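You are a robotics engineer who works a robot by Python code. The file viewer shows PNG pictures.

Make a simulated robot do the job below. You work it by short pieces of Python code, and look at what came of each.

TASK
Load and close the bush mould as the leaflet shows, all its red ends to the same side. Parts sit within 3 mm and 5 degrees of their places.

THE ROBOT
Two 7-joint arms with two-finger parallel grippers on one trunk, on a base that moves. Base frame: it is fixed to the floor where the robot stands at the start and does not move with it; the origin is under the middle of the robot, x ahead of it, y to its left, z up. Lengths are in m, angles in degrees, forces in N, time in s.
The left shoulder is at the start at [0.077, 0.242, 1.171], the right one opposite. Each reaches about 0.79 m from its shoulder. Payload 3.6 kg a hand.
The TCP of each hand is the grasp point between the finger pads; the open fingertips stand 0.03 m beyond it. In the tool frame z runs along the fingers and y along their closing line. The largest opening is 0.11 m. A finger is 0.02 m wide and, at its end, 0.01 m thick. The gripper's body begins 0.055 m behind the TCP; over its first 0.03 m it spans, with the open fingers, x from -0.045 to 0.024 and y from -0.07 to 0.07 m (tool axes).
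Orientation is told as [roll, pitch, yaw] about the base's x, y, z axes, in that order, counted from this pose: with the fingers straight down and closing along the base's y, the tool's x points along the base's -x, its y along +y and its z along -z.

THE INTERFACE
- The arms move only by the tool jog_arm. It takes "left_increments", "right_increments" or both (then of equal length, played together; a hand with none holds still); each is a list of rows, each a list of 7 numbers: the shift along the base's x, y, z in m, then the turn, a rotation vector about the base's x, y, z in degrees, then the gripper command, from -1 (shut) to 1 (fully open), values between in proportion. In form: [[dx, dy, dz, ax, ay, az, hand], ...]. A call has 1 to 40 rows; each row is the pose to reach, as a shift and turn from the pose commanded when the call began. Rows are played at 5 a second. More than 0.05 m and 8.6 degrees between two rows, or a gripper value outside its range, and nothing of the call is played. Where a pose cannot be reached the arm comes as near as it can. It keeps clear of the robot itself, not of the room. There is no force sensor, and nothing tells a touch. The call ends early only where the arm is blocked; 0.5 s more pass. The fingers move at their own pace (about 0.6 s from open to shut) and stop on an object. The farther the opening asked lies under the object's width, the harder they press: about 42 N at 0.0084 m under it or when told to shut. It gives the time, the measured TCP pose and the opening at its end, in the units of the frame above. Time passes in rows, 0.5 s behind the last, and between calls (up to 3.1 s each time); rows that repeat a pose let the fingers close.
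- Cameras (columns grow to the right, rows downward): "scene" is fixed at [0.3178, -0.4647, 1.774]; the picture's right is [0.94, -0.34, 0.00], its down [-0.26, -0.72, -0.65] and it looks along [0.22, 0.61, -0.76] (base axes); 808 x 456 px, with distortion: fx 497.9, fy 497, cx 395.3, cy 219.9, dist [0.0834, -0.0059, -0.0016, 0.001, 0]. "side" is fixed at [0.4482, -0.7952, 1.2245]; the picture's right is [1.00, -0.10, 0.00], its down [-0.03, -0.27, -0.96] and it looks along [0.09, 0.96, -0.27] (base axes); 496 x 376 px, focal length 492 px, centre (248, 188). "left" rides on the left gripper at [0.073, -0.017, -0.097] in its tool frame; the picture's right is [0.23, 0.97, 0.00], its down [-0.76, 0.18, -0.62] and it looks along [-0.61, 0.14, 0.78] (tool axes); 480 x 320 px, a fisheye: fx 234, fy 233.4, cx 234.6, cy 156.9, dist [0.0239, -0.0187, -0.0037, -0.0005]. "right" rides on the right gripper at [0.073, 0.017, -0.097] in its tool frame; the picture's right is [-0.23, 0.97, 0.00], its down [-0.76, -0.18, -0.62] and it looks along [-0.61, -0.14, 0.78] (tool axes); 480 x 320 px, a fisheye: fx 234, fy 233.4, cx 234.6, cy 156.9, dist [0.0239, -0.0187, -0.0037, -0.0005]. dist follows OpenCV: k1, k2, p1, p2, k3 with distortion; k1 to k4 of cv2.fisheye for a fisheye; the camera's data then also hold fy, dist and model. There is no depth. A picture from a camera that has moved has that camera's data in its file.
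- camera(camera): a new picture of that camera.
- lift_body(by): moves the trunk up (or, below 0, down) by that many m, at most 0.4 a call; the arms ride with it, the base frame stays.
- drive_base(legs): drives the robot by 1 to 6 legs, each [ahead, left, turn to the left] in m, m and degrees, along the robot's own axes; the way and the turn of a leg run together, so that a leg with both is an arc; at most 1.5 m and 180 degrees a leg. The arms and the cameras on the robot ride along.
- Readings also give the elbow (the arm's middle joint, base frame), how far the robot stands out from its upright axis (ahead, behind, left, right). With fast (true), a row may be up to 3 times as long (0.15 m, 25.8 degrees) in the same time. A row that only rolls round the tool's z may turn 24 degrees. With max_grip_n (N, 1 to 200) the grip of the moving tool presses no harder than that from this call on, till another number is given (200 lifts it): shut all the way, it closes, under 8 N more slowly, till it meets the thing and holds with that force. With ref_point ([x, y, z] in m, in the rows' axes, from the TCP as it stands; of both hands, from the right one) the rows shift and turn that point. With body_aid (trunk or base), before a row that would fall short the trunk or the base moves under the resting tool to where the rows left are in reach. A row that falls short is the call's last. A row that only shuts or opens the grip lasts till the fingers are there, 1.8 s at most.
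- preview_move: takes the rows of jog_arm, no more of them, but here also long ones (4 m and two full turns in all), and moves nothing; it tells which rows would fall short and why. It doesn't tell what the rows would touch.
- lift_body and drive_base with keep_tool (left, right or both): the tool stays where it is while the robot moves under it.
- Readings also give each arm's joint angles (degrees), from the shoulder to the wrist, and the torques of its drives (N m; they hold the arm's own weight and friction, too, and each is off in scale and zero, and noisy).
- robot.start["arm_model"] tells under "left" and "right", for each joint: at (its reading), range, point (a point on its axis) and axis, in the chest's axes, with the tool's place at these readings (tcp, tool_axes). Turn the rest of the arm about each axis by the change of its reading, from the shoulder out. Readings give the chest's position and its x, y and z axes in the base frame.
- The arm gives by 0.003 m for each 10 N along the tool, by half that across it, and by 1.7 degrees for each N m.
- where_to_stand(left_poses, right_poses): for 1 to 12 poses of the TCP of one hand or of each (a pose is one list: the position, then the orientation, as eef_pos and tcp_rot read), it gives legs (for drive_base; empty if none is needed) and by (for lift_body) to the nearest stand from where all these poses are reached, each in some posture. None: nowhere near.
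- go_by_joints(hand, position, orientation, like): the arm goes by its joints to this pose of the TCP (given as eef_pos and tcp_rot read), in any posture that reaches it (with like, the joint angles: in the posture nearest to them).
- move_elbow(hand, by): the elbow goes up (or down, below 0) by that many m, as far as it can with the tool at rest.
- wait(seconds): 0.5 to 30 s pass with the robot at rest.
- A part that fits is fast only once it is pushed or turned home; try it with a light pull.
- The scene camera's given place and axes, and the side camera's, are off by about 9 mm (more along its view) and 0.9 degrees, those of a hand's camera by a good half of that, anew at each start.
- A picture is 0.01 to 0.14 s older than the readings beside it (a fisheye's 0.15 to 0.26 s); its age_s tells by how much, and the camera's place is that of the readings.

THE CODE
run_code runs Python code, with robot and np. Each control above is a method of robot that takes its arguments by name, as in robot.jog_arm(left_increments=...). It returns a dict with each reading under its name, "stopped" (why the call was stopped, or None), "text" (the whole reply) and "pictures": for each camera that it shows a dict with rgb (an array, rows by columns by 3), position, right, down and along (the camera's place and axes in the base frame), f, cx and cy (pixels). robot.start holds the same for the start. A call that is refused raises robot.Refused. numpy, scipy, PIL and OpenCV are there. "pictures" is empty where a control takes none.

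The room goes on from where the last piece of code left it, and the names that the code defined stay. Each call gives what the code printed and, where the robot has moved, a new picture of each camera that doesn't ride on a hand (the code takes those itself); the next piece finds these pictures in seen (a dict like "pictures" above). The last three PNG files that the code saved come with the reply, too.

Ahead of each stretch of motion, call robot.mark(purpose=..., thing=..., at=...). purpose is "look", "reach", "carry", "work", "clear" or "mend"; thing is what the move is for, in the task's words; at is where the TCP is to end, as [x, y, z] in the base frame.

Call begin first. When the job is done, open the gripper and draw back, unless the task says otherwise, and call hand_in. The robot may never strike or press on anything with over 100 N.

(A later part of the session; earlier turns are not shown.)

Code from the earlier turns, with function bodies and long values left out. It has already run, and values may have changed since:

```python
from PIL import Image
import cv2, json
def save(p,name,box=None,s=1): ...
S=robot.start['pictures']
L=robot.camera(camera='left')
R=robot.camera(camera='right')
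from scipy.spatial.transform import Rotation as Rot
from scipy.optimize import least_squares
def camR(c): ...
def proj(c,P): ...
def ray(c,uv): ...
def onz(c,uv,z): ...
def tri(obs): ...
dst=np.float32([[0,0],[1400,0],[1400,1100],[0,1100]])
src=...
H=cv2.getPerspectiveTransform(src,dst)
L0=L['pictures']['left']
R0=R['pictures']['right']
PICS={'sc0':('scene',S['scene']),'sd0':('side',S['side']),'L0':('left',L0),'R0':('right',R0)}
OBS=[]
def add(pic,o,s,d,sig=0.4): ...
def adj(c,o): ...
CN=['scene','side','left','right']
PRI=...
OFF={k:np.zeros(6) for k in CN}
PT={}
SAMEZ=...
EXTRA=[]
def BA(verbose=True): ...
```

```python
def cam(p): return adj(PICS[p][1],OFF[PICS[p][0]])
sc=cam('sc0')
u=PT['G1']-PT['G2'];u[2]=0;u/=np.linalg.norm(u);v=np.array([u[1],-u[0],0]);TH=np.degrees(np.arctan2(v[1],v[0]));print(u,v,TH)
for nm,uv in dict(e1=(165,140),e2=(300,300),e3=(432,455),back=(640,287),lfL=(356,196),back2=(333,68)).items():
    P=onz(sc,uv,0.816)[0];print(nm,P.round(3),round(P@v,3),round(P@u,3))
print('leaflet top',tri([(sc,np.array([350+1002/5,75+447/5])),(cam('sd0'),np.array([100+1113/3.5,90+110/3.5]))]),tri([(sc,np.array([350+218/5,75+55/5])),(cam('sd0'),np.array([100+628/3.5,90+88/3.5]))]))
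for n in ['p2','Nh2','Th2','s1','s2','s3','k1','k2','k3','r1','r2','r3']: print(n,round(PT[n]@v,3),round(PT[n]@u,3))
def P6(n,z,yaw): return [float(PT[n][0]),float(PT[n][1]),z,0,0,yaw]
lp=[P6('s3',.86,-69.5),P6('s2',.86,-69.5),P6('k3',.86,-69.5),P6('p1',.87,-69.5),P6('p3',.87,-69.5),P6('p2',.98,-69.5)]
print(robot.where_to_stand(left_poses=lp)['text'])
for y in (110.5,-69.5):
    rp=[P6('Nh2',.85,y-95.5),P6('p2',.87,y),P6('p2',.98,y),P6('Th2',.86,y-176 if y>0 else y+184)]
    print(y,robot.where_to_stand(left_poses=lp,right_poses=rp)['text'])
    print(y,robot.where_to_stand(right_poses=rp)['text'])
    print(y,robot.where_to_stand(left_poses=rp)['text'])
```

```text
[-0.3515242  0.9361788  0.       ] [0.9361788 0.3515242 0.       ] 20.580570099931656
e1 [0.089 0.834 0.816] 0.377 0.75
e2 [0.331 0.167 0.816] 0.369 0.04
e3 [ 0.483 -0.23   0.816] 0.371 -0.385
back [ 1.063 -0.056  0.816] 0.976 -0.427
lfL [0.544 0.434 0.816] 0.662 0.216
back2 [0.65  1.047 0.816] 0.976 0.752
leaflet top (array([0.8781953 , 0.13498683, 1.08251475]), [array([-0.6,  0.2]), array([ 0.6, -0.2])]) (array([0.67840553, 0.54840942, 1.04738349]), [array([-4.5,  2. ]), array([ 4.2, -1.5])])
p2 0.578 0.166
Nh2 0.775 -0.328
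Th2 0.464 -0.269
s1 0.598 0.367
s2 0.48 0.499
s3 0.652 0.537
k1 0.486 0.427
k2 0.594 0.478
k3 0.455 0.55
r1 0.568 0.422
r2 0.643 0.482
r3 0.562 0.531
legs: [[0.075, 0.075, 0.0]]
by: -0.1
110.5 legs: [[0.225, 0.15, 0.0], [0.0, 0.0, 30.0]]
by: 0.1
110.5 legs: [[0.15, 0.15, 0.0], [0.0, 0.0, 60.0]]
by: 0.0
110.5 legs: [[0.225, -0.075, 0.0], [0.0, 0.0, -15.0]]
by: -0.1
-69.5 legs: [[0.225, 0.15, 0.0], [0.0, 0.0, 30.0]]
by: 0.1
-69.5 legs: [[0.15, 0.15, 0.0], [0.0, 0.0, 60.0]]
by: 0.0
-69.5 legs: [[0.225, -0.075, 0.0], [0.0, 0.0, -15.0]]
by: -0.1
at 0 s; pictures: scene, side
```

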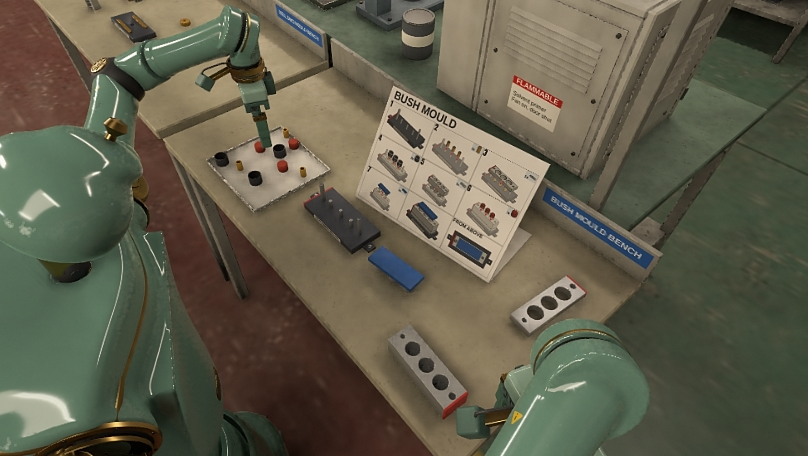

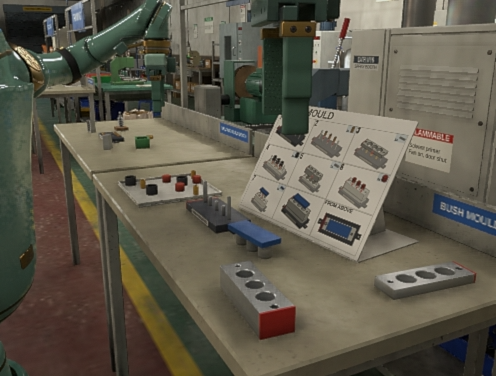

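```python
AM=robot.start['arm_model']
R_0=np.array([[-1,0,0],[0,1,0],[0,0,-1.]])
def Rt(rpy): return Rot.from_euler('xyz',rpy,degrees=True).as_matrix()@R_0   # columns = tool axes
def rotm(a,t):
    K=np.array([[0,-a[2],a[1]],[a[2],0,-a[0]],[-a[1],a[0],0]]); return np.eye(3)+np.sin(t)*K+(1-np.cos(t))*K@K
def fk(h,q,full=False):
    m=AM[h]; Rm=np.eye(3); t=np.zeros(3); ax=[];pt=[]
    for i in range(7):
        a=np.array(m['axis'][i]);a=a/np.linalg.norm(a);p=np.array(m['point'][i])
        ax.append(Rm@a);pt.append(Rm@p+t)
        Ri=rotm(a,np.radians(q[i]-m['at'][i])); t=t+Rm@(p-Ri@p); Rm=Rm@Ri
    P=Rm@np.array(m['tcp'])+t; Ro=Rm@np.array(m['tool_axes']).T
    return (P,Ro,np.array(ax),np.array(pt)) if full else (P,Ro)
CH0=(np.array(robot.start['chest position']),np.array(robot.start['chest axes']).T)
for h in ('left','right'):
    P,Ro=fk(h,robot.start[h+'_joint angles']); print(CH0[0]+CH0[1]@P,(CH0[1]@Ro).round(3))
def ik(h,P,Ro,ch,q0,it=60):
    Pc=ch[1].T@(np.array(P)-ch[0]); Rc=ch[1].T@Ro; q=np.array(q0,float); rg=np.array(AM[h]['range'])
    for _ in range(it):
        p,r,ax,pt=fk(h,q,True); e=np.r_[Pc-p,0.3*Rot.from_matrix(Rc@r.T).as_rotvec()]
        J=np.vstack([np.cross(ax,p-pt).T,0.3*ax.T]); 
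        Jp=J.T@np.linalg.inv(J@J.T+1e-4*np.eye(6))
        g=-0.1*np.sign(q-rg.mean(1))*(np.abs(q-rg.mean(1))/(np.ptp(rg,axis=1)/2))**5
        dq=Jp@e+(np.eye(7)-Jp@J)@g*(1 if _<it-8 else 0); dq*=min(1,0.3/max(np.abs(dq).max(),1e-9))
        q=np.clip(q+np.degrees(dq),rg[:,0],rg[:,1])
    return q,np.linalg.norm(e),np.minimum(q-rg[:,0],rg[:,1]-q).min()
def chest(x,y,hd,dz=0):
    Rz=rotm([0,0,1],np.radians(hd)); return (Rz@CH0[0]+[x,y,dz],Rz@CH0[1])
def path(h,poses,ch,q0):
    q=np.array(q0,float); out=[]
    p,r=fk(h,q); p=ch[0]+ch[1]@p; r=ch[1]@r; y0=Rot.from_matrix(r@R_0.T).as_euler('xyz',degrees=True)[2]
    for ps in poses:
        for s in np.linspace(0,1,7)[1:]:
            q,e,mg=ik(h,p+(np.array(ps[:3])-p)*s,Rt([0,0,y0+(ps[5]-y0)*s]),ch,q,14 if s<1 else 40)
        p=np.array(ps[:3]);y0=ps[5]; out.append((q.round().astype(int).tolist(),round(e*1e3,1),round(mg)))
    return out
for (vv,uu,hd,dz) in [(0.1,0.06,20.6,0),(0.1,0.06,20.6,-0.08),(0.12,0.03,20.6,-0.08)]:
    xy=vv*v+uu*u; ch=chest(xy[0],xy[1],hd,dz); print('stand',xy.round(3),hd,dz)
    for y in (-69.5,110.5):
        for o in path('left',[P6('s3',.86,y),P6('k3',.86,y),P6('p1',.87,y),P6('p3',.87,y)],ch,robot.start['left_joint angles']): print(' L',y,o)
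        for o in path('right',[P6('Nh2',.85,y-95.5),P6('p2',.87,y),P6('Th2',.86,y-176 if y>0 else y+184)],ch,robot.start['right_joint angles']): print(' R',y,o)
```

```text
[0.35024743 0.44988503 1.10792772] [[-1.    -0.001 -0.   ]
 [-0.001  1.    -0.001]
 [ 0.    -0.001 -1.   ]]
[ 0.5215617  -0.35431255  1.18971269] [[-1.    -0.     0.001]
 [-0.     1.    -0.001]
 [-0.001 -0.001 -1.   ]]
stand [0.073 0.091 0.   ] 20.6 0
 L -69.5 ([58, 47, -35, 62, 95, -117, -50], np.float64(0.0), 47)
 L -69.5 ([18, 93, -34, 110, 105, -77, -48], np.float64(0.0), 34)
 L -69.5 ([73, 34, -76, 101, 106, -114, 11], np.float64(0.0), 43)
 L -69.5 ([81, 21, -87, 94, 107, -106, 16], np.float64(0.0), 44)
 R -69.5 ([95, 3, 127, 27, -100, -80, 172], np.float64(114.0), 0)
 R -69.5 ([154, -23, 147, 143, -53, -37, 66], np.float64(686.9), 0)
 R -69.5 ([120, -23, 140, 126, -67, -54, -172], np.float64(32.9), 0)
 L 110.5 ([66, 52, -54, 62, 102, -107, 129], np.float64(0.0), 43)
 L 110.5 ([43, 92, -58, 110, 105, -79, 133], np.float64(0.0), 34)
 L 110.5 ([114, 25, -132, 101, 116, -62, 172], np.float64(15.2), 0)
 L 110.5 ([119, 5, -140, 94, 129, -52, 172], np.float64(2.3), 0)
 R 110.5 ([87, 15, -95, 2, -109, 92, 146], np.float64(26.3), 0)
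 R 110.5 ([52, -23, -147, 2, -142, 164, -40], np.float64(670.5), 0)
 R 110.5 ([90, 16, -147, 9, -164, 164, 30], np.float64(825.9), 0)
stand [0.073 0.091 0.   ] 20.6 -0.08
 L -69.5 ([71, 54, -49, 67, 111, -124, -41], np.float64(0.0), 40)
 L -69.5 ([50, 97, -53, 114, 117, -92, -43], np.float64(0.0), 30)
 L -69.5 ([90, 36, -83, 105, 120, -113, 15], np.float64(0.0), 39)
 L -69.5 ([95, 22, -91, 97, 120, -107, 19], np.float64(0.0), 44)
 R -69.5 ([102, 4, 124, 26, -97, -91, 172], np.float64(138.3), 0)
 R -69.5 ([162, -23, 147, 133, -75, -51, 82], np.float64(583.7), 0)
 R -69.5 ([138, -23, 144, 131, -88, -49, -166], np.float64(1.5), 0)
 L 110.5 ([82, 57, -69, 68, 116, -113, 135], np.float64(0.0), 37)
 L 110.5 ([69, 96, -70, 114, 117, -95, 138], np.float64(0.0), 30)
 L 110.5 ([126, 26, -132, 105, 128, -68, 172], np.float64(1.7), 0)
 L 110.5 ([128, 9, -134, 97, 137, -61, 172], np.float64(0.9), 0)
 R 110.5 ([94, 15, -102, 2, -108, 102, 141], np.float64(14.7), 0)
 R 110.5 ([69, -23, -147, 2, -146, 164, -30], np.float64(570.0), 0)
 R 110.5 ([87, -23, -147, 2, -160, 164, -172], np.float64(426.2), 0)
stand [0.102 0.07  0.   ] 20.6 -0.08
 L -69.5 ([68, 58, -45, 69, 111, -124, -44], np.float64(0.0), 40)
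 L -69.5 ([46, 103, -53, 113, 118, -84, -53], np.float64(0.0), 31)
 L -69.5 ([87, 43, -81, 111, 120, -115, 16], np.float64(0.0), 33)
 L -69.5 ([96, 29, -91, 105, 120, -107, 20], np.float64(0.0), 39)
 R -69.5 ([102, -3, 120, 34, -90, -91, 172], np.float64(71.6), 0)
 R -69.5 ([169, -23, 147, 144, -59, -52, 76], np.float64(666.9), 0)
 R -69.5 ([143, -23, 147, 137, -86, -45, -168], np.float64(29.9), 0)
 L 110.5 ([78, 61, -64, 69, 116, -114, 132], np.float64(0.0), 40)
 L 110.5 ([61, 101, -66, 113, 118, -90, 129], np.float64(0.0), 31)
 L 110.5 ([129, 31, -135, 111, 125, -67, 172], np.float64(3.7), 0)
 L 110.5 ([132, 13, -138, 105, 134, -56, 172], np.float64(0.8), 0)
 R 110.5 ([95, 27, -93, 33, -119, 101, 160], np.float64(0.0), 12)
 R 110.5 ([100, -14, -98, 65, -116, 100, 138], np.float64(0.0), 9)
 R 110.5 ([13, 44, 8, 144, -164, 164, 172], np.float64(426.3), 0)
at 0 s; pictures: none, as the robot has not moved
```

```python
import time
t0=time.time()
qR=robot.start['right_joint angles']
for (vv,uu,hd,dz) in [(0.12,0.06,20.6,-0.05),(0.12,0.10,20.6,-0.05),(0.12,0.06,30,-0.05),(0.12,0.06,30,0)]:
    xy=vv*v+uu*u; ch=chest(xy[0],xy[1],hd,dz); print('stand',xy.round(3),hd,dz)
    for o in path('right',[P6('Nh2',.85,15),P6('p2',.87,110.6),P6('Th2',.86,106.4),P6('Th2',.95,200),P6('p2',.9,290.6)],ch,qR): print(' Ra',o)
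    for o in path('right',[P6('Th2',.95,120),P6('Nh2',.85,195),P6('p2',.87,290.6),P6('Th2',.86,286.4),P6('Th2',.95,200),P6('p2',.9,110.6)],ch,qR): print(' Rb',o)
    for o in path('left',[P6('s3',.86,-69.5),P6('p3',.87,-69.5),P6('Th2',.95,-160),P6('Th2',.86,-253.6)],ch,robot.start['left_joint angles']): print(' L',o)
print(time.time()-t0)
```

```text
stand [0.091 0.098 0.   ] 20.6 -0.05
 Ra ([92, 23, -94, 19, -115, 98, 151], np.float64(0.0), 17)
 Ra ([97, -8, -99, 72, -119, 97, 141], np.float64(0.0), 15)
 Ra ([89, 80, -95, 134, -131, 96, 120], np.float64(0.0), 10)
 Ra ([101, 81, -88, 136, -124, 113, 18], np.float64(0.0), 8)
 Ra ([104, -8, -103, 73, -109, 94, -38], np.float64(0.0), 15)
 Rb ([106, 81, -93, 136, -123, 112, 98], np.float64(0.0), 8)
 Rb ([93, 23, -101, 19, -108, 96, -28], np.float64(0.0), 17)
 Rb ([101, -9, -104, 72, -111, 91, -37], np.float64(0.0), 14)
 Rb ([96, 80, -103, 134, -130, 95, -59], np.float64(0.0), 10)
 Rb ([99, 81, -86, 136, -124, 114, 17], np.float64(0.0), 8)
 Rb ([99, -7, -96, 73, -120, 102, 139], np.float64(0.0), 16)
 L ([62, 55, -43, 73, 108, -121, -41], np.float64(0.0), 43)
 L ([88, 23, -87, 101, 115, -110, 23], np.float64(0.0), 43)
 L ([101, -23, -87, 41, 126, -113, -56], np.float64(269.6), 0)
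 L ([82, -23, -87, 40, 107, -110, -152], np.float64(283.6), 0)
stand [0.077 0.136 0.   ] 20.6 -0.05
 Ra ([92, 21, -101, 6, -107, 97, 141], np.float64(11.8), 4)
 Ra ([63, -23, -147, 2, -150, 164, -45], np.float64(634.2), 0)
 Ra ([19, 80, -20, 131, -139, 108, 103], np.float64(0.0), 13)
 Ra ([55, 86, -40, 132, -128, 118, 6], np.float64(0.0), 12)
 Ra ([103, 0, -101, 82, -113, 96, -37], np.float64(0.0), 23)
 Rb ([104, 87, -91, 132, -124, 113, 88], np.float64(0.0), 12)
 Rb ([94, 27, -106, 21, -102, 94, -30], np.float64(10.0), 19)
 Rb ([102, -1, -105, 81, -111, 90, -35], np.float64(0.0), 22)
 Rb ([94, 86, -100, 131, -129, 94, -68], np.float64(0.0), 13)
 Rb ([93, 87, -80, 132, -125, 114, 8], np.float64(0.0), 12)
 Rb ([98, 0, -95, 82, -122, 103, 140], np.float64(0.0), 23)
 L ([64, 55, -48, 79, 110, -121, -34], np.float64(0.0), 43)
 L ([88, 16, -88, 96, 115, -110, 25], np.float64(0.0), 39)
 L ([100, -23, -86, 33, 125, -113, -57], np.float64(344.6), 0)
 L ([82, -23, -87, 33, 106, -110, -153], np.float64(363.0), 0)
stand [0.091 0.098 0.   ] 30 -0.05
 Ra ([88, 50, -86, 50, -123, 99, 165], np.float64(0.0), 7)
 Ra ([95, 6, -96, 85, -125, 101, 148], np.float64(0.0), 24)
 Ra ([78, 97, -88, 140, -130, 91, 121], np.float64(0.0), 4)
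 Ra ([65, 102, -55, 142, -117, 104, 20], np.float64(0.0), 2)
 Ra ([103, 6, -101, 86, -114, 96, -30], np.float64(0.0), 29)
 Rb ([97, 100, -83, 142, -123, 113, 95], np.float64(0.0), 2)
 Rb ([93, 50, -97, 50, -114, 94, -13], np.float64(0.0), 48)
 Rb ([102, 5, -105, 85, -112, 90, -28], np.float64(0.0), 28)
 Rb ([87, 97, -96, 140, -131, 92, -60], np.float64(0.0), 4)
 Rb ([79, 100, -67, 142, -120, 108, 18], np.float64(0.0), 2)
 Rb ([96, 7, -92, 86, -126, 106, 146], np.float64(0.0), 26)
 L ([72, 38, -49, 60, 102, -122, -45], np.float64(0.0), 42)
 L ([88, 10, -88, 90, 115, -110, 16], np.float64(0.0), 33)
 L ([101, -23, -87, 43, 127, -112, -57], np.float64(345.6), 0)
 L ([79, -23, -88, 42, 106, -114, -151], np.float64(363.4), 0)
stand [0.091 0.098 0.   ] 30 0
 Ra ([82, 46, -84, 44, -121, 92, 165], np.float64(0.0), 7)
 Ra ([89, 6, -97, 83, -129, 97, 148], np.float64(0.0), 24)
 Ra ([69, 94, -90, 136, -135, 81, 127], np.float64(0.0), 8)
 Ra ([59, 101, -62, 142, -122, 93, 26], np.float64(0.0), 2)
 Ra ([98, 5, -103, 85, -118, 92, -28], np.float64(0.0), 28)
 Rb ([88, 99, -88, 142, -127, 100, 102], np.float64(0.0), 2)
 Rb ([87, 46, -95, 44, -111, 88, -14], np.float64(0.0), 42)
 Rb ([96, 4, -107, 83, -116, 86, -26], np.float64(0.0), 27)
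 Rb ([78, 94, -99, 136, -135, 82, -53], np.float64(0.0), 8)
 Rb ([72, 100, -73, 142, -124, 96, 24], np.float64(0.0), 2)
 Rb ([90, 6, -94, 85, -130, 102, 147], np.float64(0.0), 25)
 L ([66, 34, -41, 56, 91, -118, -52], np.float64(0.0), 46)
 L ([78, 9, -84, 87, 106, -111, 14], np.float64(0.0), 32)
 L ([89, -23, -88, 43, 115, -113, -57], np.float64(354.0), 0)
 L ([68, -23, -89, 38, 95, -112, -155], np.float64(377.3), 0)
7.603267192840576
at 0 s; pictures: none, as the robot has not moved
```

```python
xy=0.11*v+0.06*u; ch=chest(xy[0],xy[1],25,0)
for o in path('right',[P6('Nh2',.85,15),P6('p2',.87,110.6),P6('Th2',.86,106.4),P6('Th2',.95,200),P6('p2',.9,290.6)],ch,qR): print(' Ra',o)
ST={}
def upd(r):
    ST.update({k:r[k] for k in r if k not in('pictures','text')}); return r
def show(r,h=None):
    print('t',r['time'],'stopped',r['stopped'])
    for hh in ([h] if h else ['left','right']):
        print(hh,r[hh+'_eef_pos'],r[hh+'_tcp_rot'],r[hh+'_width'],'q',r[hh+'_joint angles'],'tq',r[hh+'_joint torques'])
robot.mark(purpose='reach',thing='brass sleeves in the tray (stand at the bench)',at=[0.21,0.65,1.107])
r=upd(robot.drive_base(legs=[[0.101,0.076,25]])); print(r['text']); print(r['pictures'].keys())
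```

```text
 Ra ([86, 24, -92, 11, -113, 92, 149], np.float64(1.1), 9)
 Ra ([91, -3, -100, 73, -124, 94, 143], np.float64(0.0), 20)
 Ra ([76, 84, -93, 131, -135, 86, 124], np.float64(0.0), 13)
 Ra ([81, 88, -79, 137, -128, 104, 21], np.float64(0.0), 7)
 Ra ([98, -3, -104, 75, -114, 90, -35], np.float64(0.0), 20)
time: 2.1
left_eef_pos: [0.2081, 0.6516, 1.1081]
left_tcp_rot: [0.0, 0.0, 25.2]
left_width: 0.1099
left_joint angles: [47.7, 88.5, -12.6, 116.5, 163.2, -150.3, 91.6]
left_joint torques: [7.2, 9.1, 5.82, -0.94, 0.04, -0.03, 0.0]
left_elbow: [-0.0561, 0.6448, 1.1799]
right_eef_pos: [0.7061, -0.0018, 1.1895]
right_tcp_rot: [0.0, 0.1, 25.2]
right_width: 0.1102
right_joint angles: [128.6, 50.0, -97.0, 77.7, -128.9, 140.5, 154.9]
right_joint torques: [13.84, -3.56, 5.96, -1.59, -0.14, -0.07, 0.04]
right_elbow: [0.5275, -0.2068, 1.278]
trunk travel left (down, up): [-0.287, 0.476]
robot x, y, heading: [0.0802, 0.0961, 25.2]
stands out: [0.577, 0.3, 0.618, 0.527]
chest position: [0.1347, 0.1204, 1.175]
chest axes: [[0.8932, 0.4204, -0.1597], [-0.426, 0.9047, -0.0006], [0.1443, 0.0686, 0.9872]]
dict_keys([])
at 2 s; pictures: scene, side
```

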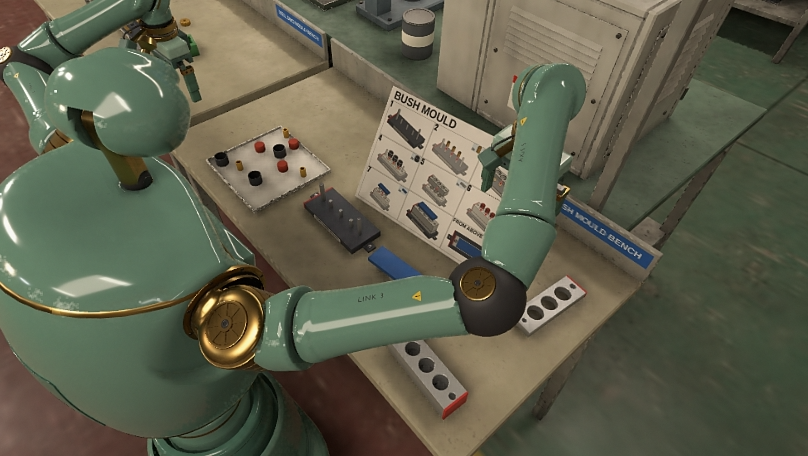

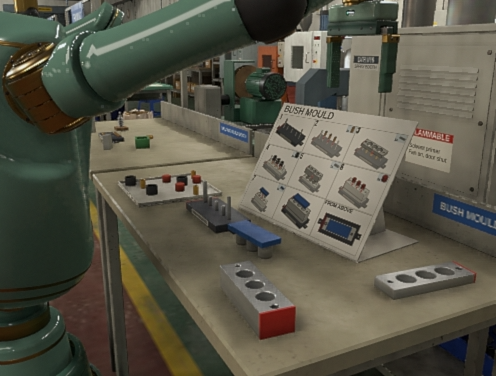

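```python
def snap(camname,pid):
    r=robot.camera(camera=camname); p=r['pictures'][camname]; PICS[pid]=(camname,p); return r
r=snap('left','L1'); print(r.keys()); snap('right','R1')
PICS['sc1']=('scene',seen['scene']);PICS['sd1']=('side',seen['side'])
from PIL import ImageDraw
def view(pid,name,box=None,s=3,pts=None,lines=None,gain=1.0,gamma=1.0):
    p=PICS[pid][1]; a=p['rgb']
    if gain!=1 or gamma!=1: a=(np.clip((a/255.*gain),0,1)**gamma*255).astype(np.uint8)
    im=Image.fromarray(a); box=box or (0,0,im.width,im.height); im=im.crop(box); im=im.resize((int(im.width*s),int(im.height*s)),Image.BICUBIC)
    d=ImageDraw.Draw(im); c=cam(pid)
    for n in (pts or []):
        q=(proj(c,PT[n])[0]-box[:2])*s
        d.line([q[0]-4,q[1],q[0]+4,q[1]],fill=(0,255,255));d.line([q[0],q[1]-4,q[0],q[1]+4],fill=(0,255,255)); d.text((q[0]+6,q[1]+4),n,fill=(0,255,255))
    for l in (lines or []):
        q=(proj(c,l)-box[:2])*s
        for a_ in q: d.point(tuple(a_),fill=(0,255,0))
    if name: im.save(name)
    return im
view('L1','a.png',s=3,pts=list(PT)); view('R1','b.png',s=3,pts=list(PT))
print({k:v for k,v in PICS['L1'][1].items() if k!='rgb'})
```

```text
dict_keys(['stopped', 'text', 'taken', 'pictures'])
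{'position': array([0.1492, 0.607 , 1.2037]), 'right': array([-6.203e-01,  7.843e-01, -4.000e-04]), 'down': array([0.6134, 0.4855, 0.6229]), 'along': array([ 0.4887,  0.3862, -0.7823]), 'f': 234.0, 'cx': 234.6, 'cy': 156.9, 'fy': 233.4, 'dist': array([ 0.0239, -0.0187, -0.0037, -0.0005]), 'model': 'fisheye', 'age_s': 0.225}
at 2 s; pictures: a.png, b.png
```

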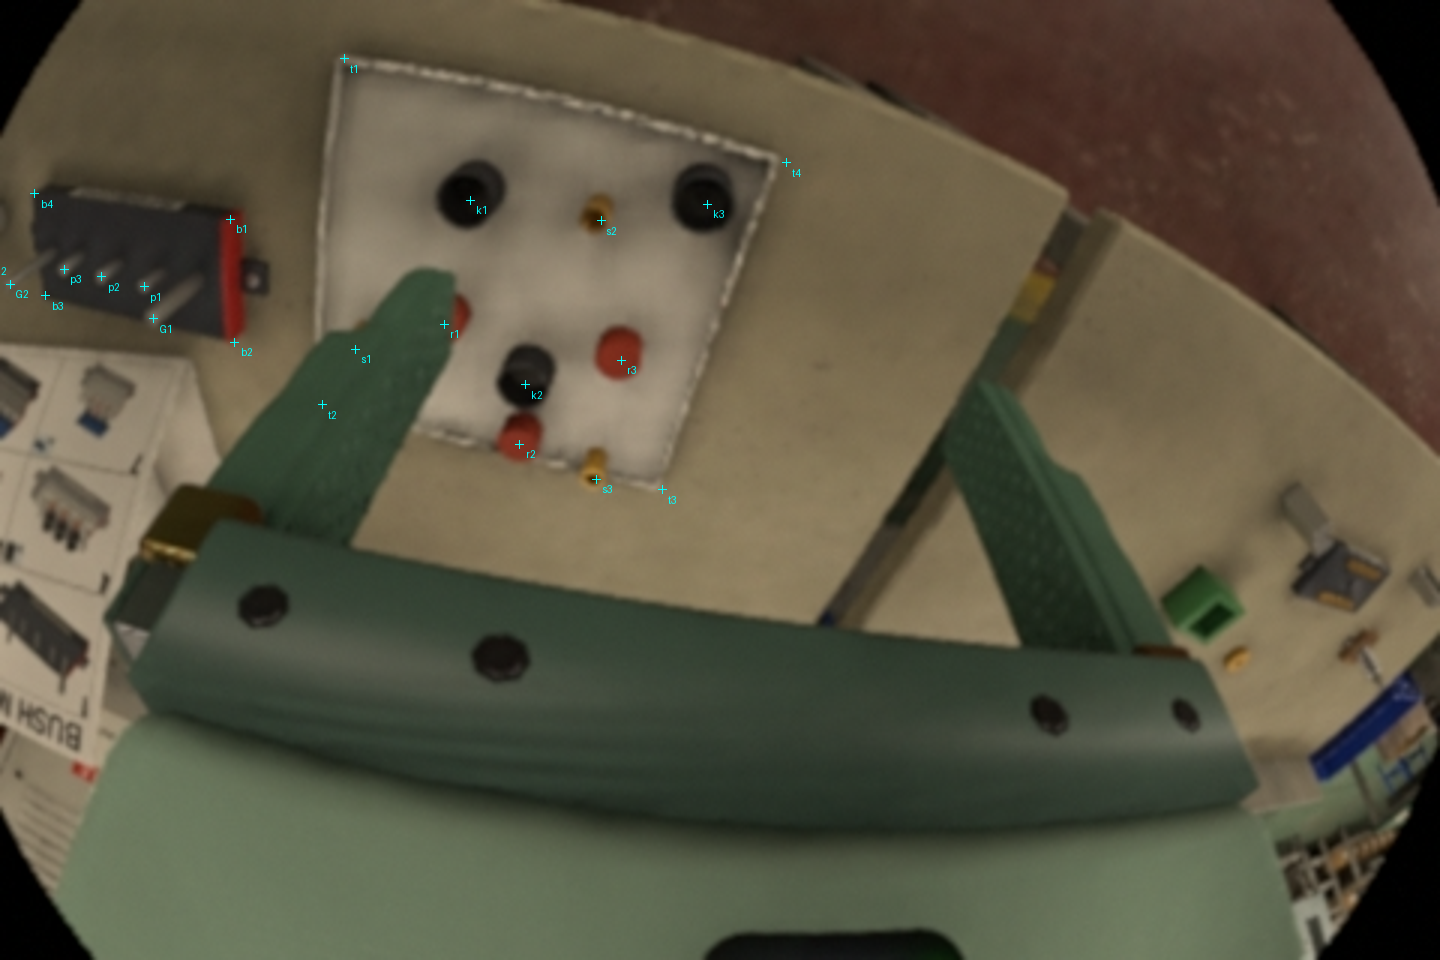

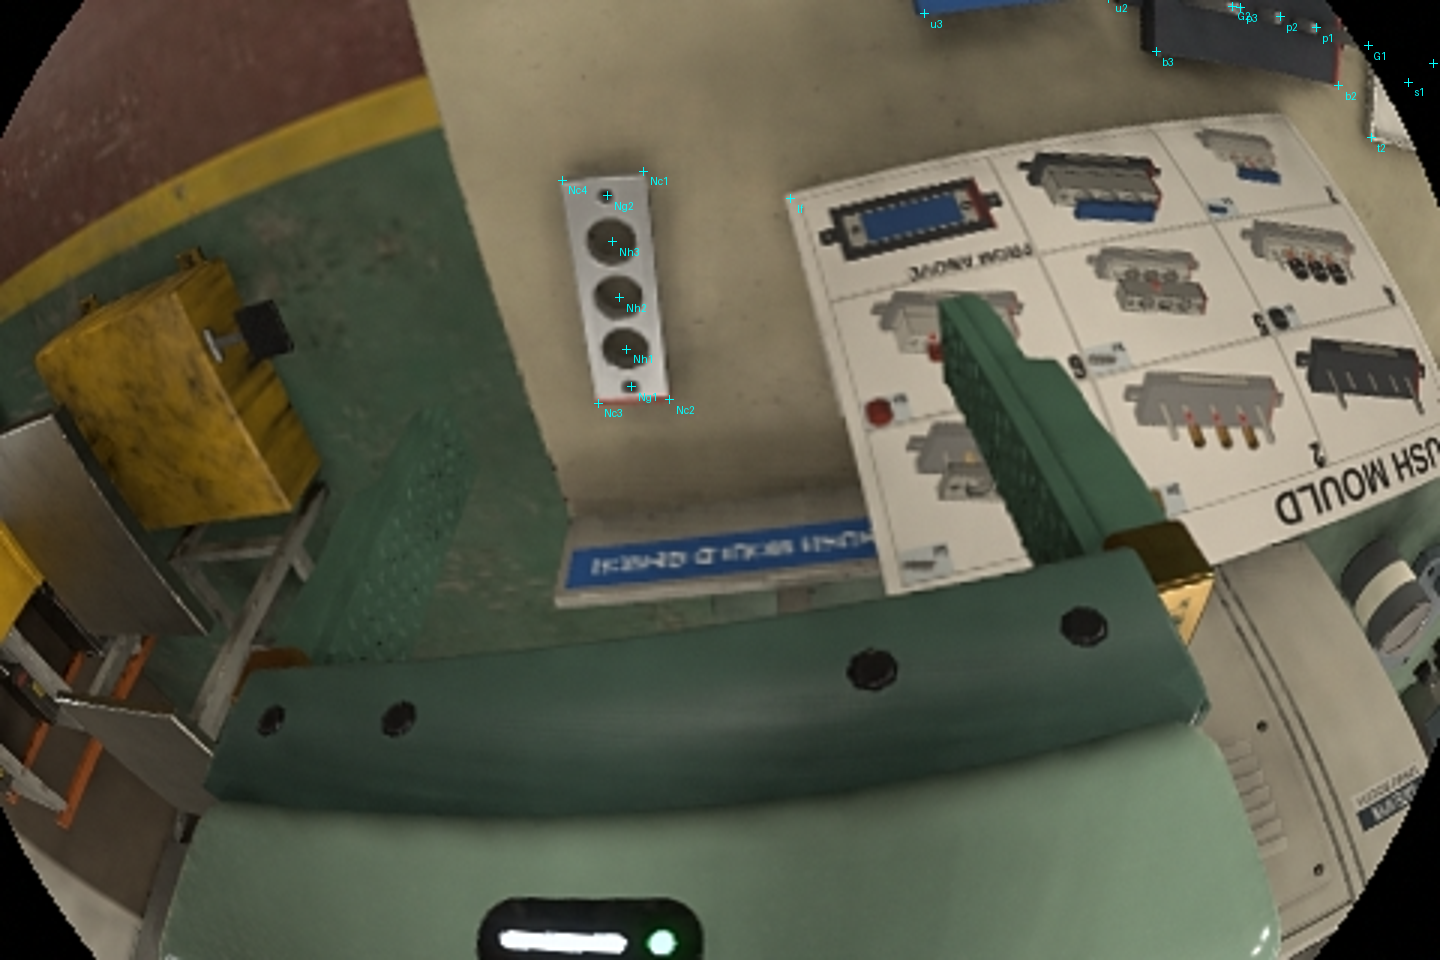

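```python
CMD={h:dict(p=np.array(ST[h+'_eef_pos'],float),rpy=np.array([0,0,25.2]),g=0.11) for h in('left','right')}
def gv(w): return float(np.clip(2*w/0.11-1,-1,1))
def plan(h,wps,blend=0.03,vmax=0.04,wmax=7.5,ramp=2.0):
    """wps: dicts p, yaw|rpy, g (opening), v (m/row on the leg to it), b (blend at it)"""
    c=CMD[h]; X=[np.r_[c['p'],c['rpy'],c['g']]]; V=[];B=[0]
    for w in wps:
        x=X[-1].copy()
        if 'p' in w: x[:3]=w['p']
        if 'yaw' in w: x[3:6]=[0,0,w['yaw']] if 'rp' not in w else [*w['rp'],w['yaw']]
        if 'g' in w: x[6]=w['g']
        X.append(x);V.append(w.get('v',vmax));B.append(w.get('b',blend))
    pts=[X[0]];vs=[]
    def seg(a,b,vv,n=40):
        for s in np.linspace(0,1,n+1)[1:]: pts.append(a+(b-a)*s);vs.append(vv)
    for i in range(1,len(X)):
        if i<len(X)-1 and B[i]>0:
            l0=np.linalg.norm(X[i][:3]-X[i-1][:3]);l1=np.linalg.norm(X[i+1][:3]-X[i][:3])
            a=X[i]+(X[i-1]-X[i])*min(0.5,B[i]/max(l0,1e-6));b=X[i]+(X[i+1]-X[i])*min(0.5,B[i]/max(l1,1e-6))
            seg(pts[-1],a,V[i-1])
            for s in np.linspace(0,1,31)[1:]: pts.append((1-s)**2*a+2*s*(1-s)*X[i]+s*s*b);vs.append(V[i-1]*(1-s)+V[i]*s)
        else: seg(pts[-1],X[i],V[i-1])
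    pts=np.array(pts);d=np.diff(pts,axis=0)
    dt=np.maximum(np.linalg.norm(d[:,:3],axis=1)/np.array(vs),np.linalg.norm(d[:,3:6],axis=1)/wmax)+1e-7
    T=np.r_[0,np.cumsum(dt)];Tt=T[-1]; rp=min(ramp,max(Tt,0.5)); N=max(1,int(np.ceil(Tt+rp)))
    tt=np.linspace(0,N,N*50+1); vel=np.clip(np.minimum(tt,N-tt)/rp,0,1); ss=np.cumsum(vel);ss=ss/ss[-1]*Tt
    out=np.array([[np.interp(ss[50*k],T,pts[:,j]) for j in range(7)] for k in range(1,N+1)]); out[-1]=X[-1]
    return out
def torows(h,X):
    c=CMD[h];R0c=Rot.from_euler('xyz',c['rpy'],degrees=True)
    return [[*map(float,x[:3]-c['p']),*map(float,(Rot.from_euler('xyz',x[3:6],degrees=True)*R0c.inv()).as_rotvec(degrees=True)),gv(x[6])] for x in X]
def play(XX,**kw):
    n=max(len(x) for x in XX.values()); XX={h:np.vstack([x]+[x[-1:]]*(n-len(x))) for h,x in XX.items()}
    for i in range(0,n,40):
        r=robot.jog_arm(**{h+'_increments':torows(h,x[i:i+40]) for h,x in XX.items()},**kw); upd(r)
        for h,x in XX.items():
            e=x[i:i+40][-1]; CMD[h]=dict(p=e[:3].copy(),rpy=e[3:6].copy(),g=e[6])
        if r['stopped']: print('STOPPED',r['text']); break
    for h in XX:
        print(h,'t',r['time'],'rows',n,'cmd',CMD[h]['p'].round(4),'err',((np.array(r[h+'_eef_pos'])-CMD[h]['p'])*1e3).round(1),'rot',r[h+'_tcp_rot'],'w',r[h+'_width'],'\n   q',r[h+'_joint angles'],'tq',r[h+'_joint torques'])
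    return r
def go(h,wps,kw={},**k): return play({h:plan(h,wps,**k)},**kw)
def prev(h,wps,**k):
    X=plan(h,wps,**k); print(len(X),robot.preview_move(**{h+'_increments':torows(h,X[:40])})['text'])
YL=-69.4
wp=[dict(p=[*PT['s2'][:2],0.905],yaw=YL,g=0.036)]
prev('left',wp)
robot.mark(purpose='reach',thing='first brass sleeve',at=[*map(float,PT['s2'][:2]),0.861])
r=go('left',wp); print(r['text']); print(r['pictures'].keys())
```

```text
15 every row is in reach
left t 6.5 rows 15 cmd [0.2736 0.6359 0.905 ] err [-1.9  0.8 -0.5] rot [-0.2, 0.1, -69.4] w 0.0358 
   q [25.3, 65.9, -15.8, 114.6, 114.1, -126.3, -20.6] tq [8.93, 10.07, 6.29, 2.1, 0.02, 0.01, -0.02]
time: 6.5
left_eef_pos: [0.2717, 0.6367, 0.9045]
left_tcp_rot: [-0.2, 0.1, -69.4]
left_width: 0.0358
left_joint angles: [25.3, 65.9, -15.8, 114.6, 114.1, -126.3, -20.6]
left_joint torques: [8.93, 10.07, 6.29, 2.1, 0.02, 0.01, -0.02]
left_elbow: [-0.0143, 0.6296, 1.0507]
right_eef_pos: [0.7055, -0.0033, 1.1887]
right_tcp_rot: [0.0, 0.1, 25.2]
right_width: 0.1102
right_joint angles: [128.3, 50.0, -96.9, 77.8, -128.8, 140.4, 155.0]
right_joint torques: [13.74, -3.55, 6.19, -1.28, -0.21, -0.05, 0.06]
right_elbow: [0.5242, -0.2075, 1.2764]
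left joints allow a turn about the tool's z of: [170.0, -200.0]
trunk travel left (down, up): [-0.287, 0.476]
robot x, y, heading: [0.0801, 0.0958, 25.2]
stands out: [0.577, 0.3, 0.6, 0.528]
chest position: [0.1337, 0.1192, 1.1751]
chest axes: [[0.8935, 0.4201, -0.1584], [-0.4255, 0.905, 0.0], [0.1434, 0.0675, 0.9874]]
dict_keys([])
at 7 s; pictures: scene, side
```

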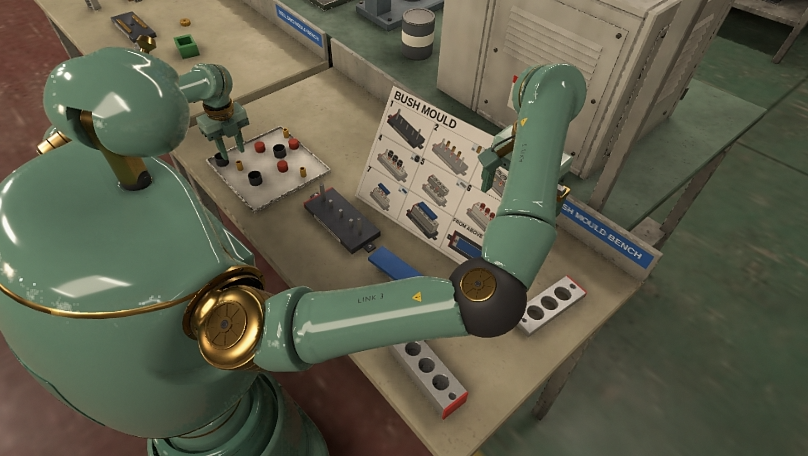

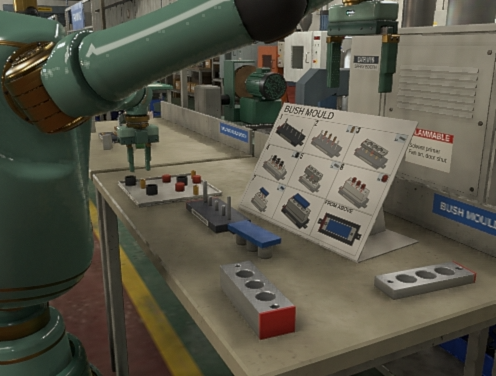

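```python
r=snap('left','L2'); print(r['text'],r['taken'])
print({k:v for k,v in PICS['L2'][1].items() if k!='rgb'})
view('L2','a.png',s=3,pts=list(PT));
```

```text
taken 
{'position': array([0.231 , 0.6985, 1.0028]), 'right': array([ 0.8324,  0.5542, -0.0029]), 'down': array([ 0.4354, -0.6506,  0.6222]), 'along': array([ 0.3429, -0.5192, -0.7829]), 'f': 234.0, 'cx': 234.6, 'cy': 156.9, 'fy': 233.4, 'dist': array([ 0.0239, -0.0187, -0.0037, -0.0005]), 'model': 'fisheye', 'age_s': 0.233}
at 7 s; pictures: a.png
```

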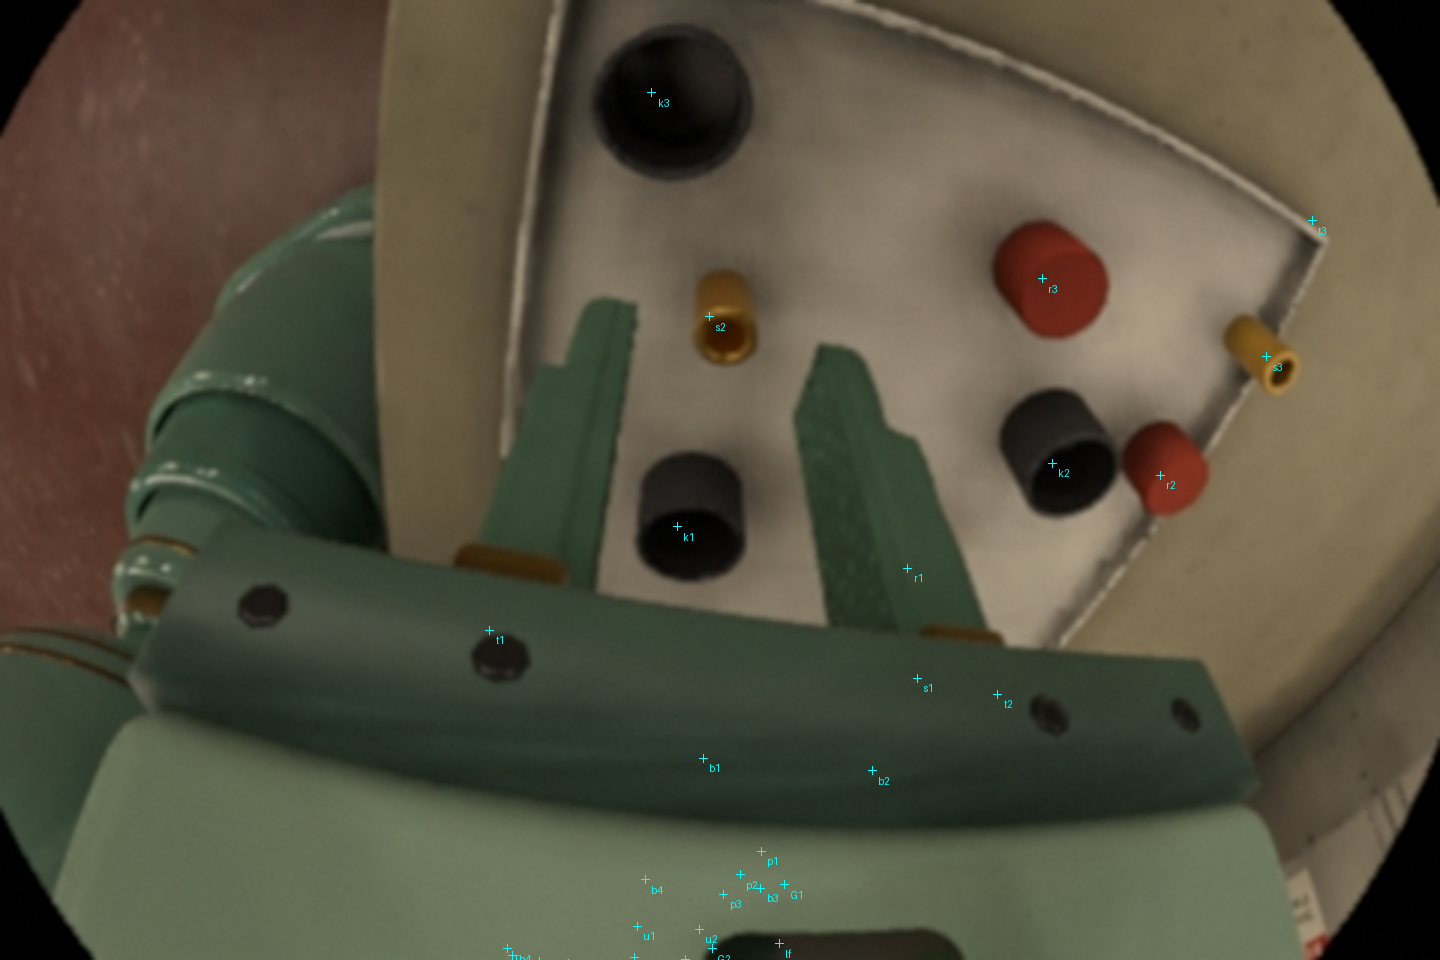

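```python
add('L1',(0,0),3,dict(k1=(467,200),k2=(524,383),k3=(703,203),s2=(596,219),s3=(593,479),r2=(518,442),r3=(618,357),t1=(340,61),t4=(779,157),t3=(662,486),G1=(152,317),p1=(142,285),p2=(99,275),p3=(61,268),G2=(6,283)),0.6)
add('R1',(0,0),3,dict(Ng2=(606,195),Nh3=(612,241),Nh2=(619,297),Nh1=(626,348),Ng1=(630,386),Nc4=(563,180),Nc1=(647,175),Nc2=(668,397),Nc3=(596,403),lf=(787,197),b2=(1336,84),b3=(1155,52),u3=(922,13),p1=(1313,27),p2=(1278,16)),0.5)
add('L2',(0,0),3,dict(s2=(725,337),k3=(672,101),k1=(691,545),r3=(1061,291),k2=(1066,478),r2=(1174,480),s3=(1281,370),t3=(1326,240)),0.7)
BA()
CT={'left':(np.array([0.073,-0.017,-0.097]),np.array([[0.23,0.97,0],[-0.76,0.18,-0.62],[-0.61,0.14,0.78]])),'right':(np.array([0.073,0.017,-0.097]),np.array([[-0.23,0.97,0],[-0.76,-0.18,-0.62],[-0.61,-0.14,0.78]]))}
for pid,pos,rpy in [('L0',[0.3507, 0.4495, 1.1074],[0,0,0]),('L1',[0.2081, 0.6516, 1.1081],[0,0,25.2]),('L2',[0.2717, 0.6367, 0.9045],[-0.2,0.1,-69.4]),('R0',[0.5217,-0.3547,1.19],[0,0,0]),('R1',[0.7061,-0.0018,1.1895],[0,0.1,25.2])]:
    c=PICS[pid][1]; Rm=Rt(rpy); print(pid,((np.array(c['position'])-pos)@Rm*1e3).round(1),(camR(c)@Rm).round(4).tolist())
```

```text
scene [2.3 2.7 0.2] [ 0.86  0.51 -0.12]
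side [ 1.7  1.7 -4. ] [-0.39  0.12  0.21]
left [-2.8  0.1  1.7] [-0.22 -0.16  0.06]
right [ 1.7  0.6 -5. ] [ 0.16 -0.34 -0.03]
G1 [459.9 427.  892.3] [0.8 0.9 2.4]
G2 [512.6 285.5 892.4] [1.  1.4 2.4]
Nc1 [749.6 -33.4 834.4] [1.5 1.8 2.5]
Nc2 [919.2  12.9 834.4] [1.9 1.9 2.5]
Nc3 [933.8 -40.5 834.6] [2.  1.9 2.5]
Nc4 [763.9 -86.7 834.4] [1.6 1.7 2.5]
Ng1 [913.7 -17.  834.4] [1.9 1.9 2.5]
Ng2 [769.5 -55.6 834.5] [1.6 1.7 2.5]
Nh1 [882.2 -25.3 834.5] [1.8 1.8 2.5]
Nh2 [842.2 -36.3 834.5] [1.7 1.8 2.5]
Nh3 [801.4 -47.4 834.5] [1.6 1.7 2.5]
Tb4 [ 527.7 -181.1  817.5] [1.3 1.5 2.6]
Tc1 [478.4 -13.7 859. ] [1.1 1.6 2.4]
Tc2 [532.8   2.5 858.9] [1.2 1.6 2.4]
Tc3 [ 582.  -164.1  859. ] [1.3 1.5 2.4]
Tc4 [ 526.5 -179.7  859.1] [1.3 1.4 2.4]
Tg1 [ 551.2 -161.2  859.1] [1.3 1.5 2.4]
Tg2 [508.8 -16.  859.1] [1.1 1.5 2.4]
Th1 [ 542.1 -129.8  859.1] [1.2 1.4 2.4]
Th2 [530.4 -89.4 859.1] [1.2 1.4 2.4]
Th3 [518.2 -48.5 859.1] [1.1 1.5 2.4]
b1 [407.8 433.9 835.9] [1.2 1.  2.4]
b2 [492.1 465.8 836. ] [0.9 1.  2.4]
b3 [562.3 278.4 835.9] [1.1 1.3 2.4]
b4 [480.6 248.3 835.9] [1.  1.  2.4]
k1 [309.4 567.2 846.7] [0.6 0.8 2.5]
k2 [391.8 652.5 846.7] [0.8 0.9 2.5]
k3 [236.6 672.  846.6] [0.6 0.8 2.5]
lf [751.3  64.2 816.3] [1.5 1.7 2.7]
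p1 [471.3 395.6 861. ] [0.8 0.9 2.4]
p2 [485.4 356.3 861.1] [0.9 0.9 2.4]
p3 [500.4 317.1 861.2] [1.  1.3 2.4]
r1 [387.3 591.7 841.8] [0.8 1.1 2.5]
r2 [436.5 674.6 841.6] [0.9 1.  2.5]
r3 [344.  691.7 841.7] [0.8 0.8 2.5]
s1 [434.  549.8 847.6] [0.9 1.1 2.5]
s2 [278.  631.4 847.7] [0.6 0.7 2.5]
s3 [426.1 728.1 847.5] [0.9 1.  2.5]
t1 [285.2 458.9 828.2] [0.7 0.9 2.5]
t2 [507.4 541.6 828.3] [1.  1.2 2.5]
t3 [420.3 775.2 828.3] [1.  1.4 2.5]
t4 [196.5 690.7 828.3] [0.8 1.  2.5]
u1 [504.4 194.9 857.8] [1.  1.6 2.4]
u2 [547.2 217.1 857.8] [1.1 1.7 2.4]
u3 [605.1 104.9 857.8] [1.1 1.4 2.4]
u4 [563.2  83.8 857.7] [1.2 1.5 2.4]
res sc0 Nc1 [-0.  -1.2]
res sd0 t1 [ 0.9 -0.5]
res L0 k3 [ 1.5 -0.2]
res L0 b1 [-0.2  2.5]
res R0 lf [-1.1 -0.3]
res L1 t3 [-1.3  0.7]
cost 71.91592903180155 163
L0 [ 73.4 -15.9 -97.4] [[0.2282, 0.9736, 0.0001], [-0.7605, 0.1783, -0.6244], [-0.6079, 0.1424, 0.7811]]
L1 [ 72.3 -15.3 -95.6] [[0.2274, 0.9738, 0.0004], [-0.7618, 0.1781, -0.6229], [-0.6067, 0.1413, 0.7823]]
L2 [ 72.3 -16.7 -98.1] [[0.2259, 0.9742, -0.0001], [-0.7611, 0.1764, -0.6241], [-0.608, 0.141, 0.7813]]
R0 [ 71.7  16.2 -95.8] [[-0.229, 0.9734, -0.0007], [-0.7616, -0.1796, -0.6227], [-0.6063, -0.142, 0.7825]]
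R1 [ 72.5  16.3 -95.5] [[-0.2277, 0.9737, 0.0004], [-0.7618, -0.1779, -0.6229], [-0.6064, -0.1422, 0.7823]]
at 7 s; pictures: none, as the robot has not moved
```

```python
view('L2','a.png',(160,80,330,215),8,gain=1.6)
a=view('L1',None,(100,80,180,170),8,gain=1.6);b=view('L1',None,(300,115,380,205),8,gain=1.6)
im=Image.new('RGB',(1280,720));im.paste(a,(0,0));im.paste(b,(640,0));im.save('b.png')
PICS['sd2']=('side',seen['side']);PICS['sc2']=('scene',seen['scene'])
a=view('sd2',None,(105,110,175,200),9,gain=1.5);b=view('sd1',None,(315,10,405,100),9,gain=1.5)
im=Image.new('RGB',(1440,810));im.paste(a,(0,0));im.paste(b,(630,0));im.save('c.png')
```

```text
at 7 s; pictures: a.png, b.png, c.png
```

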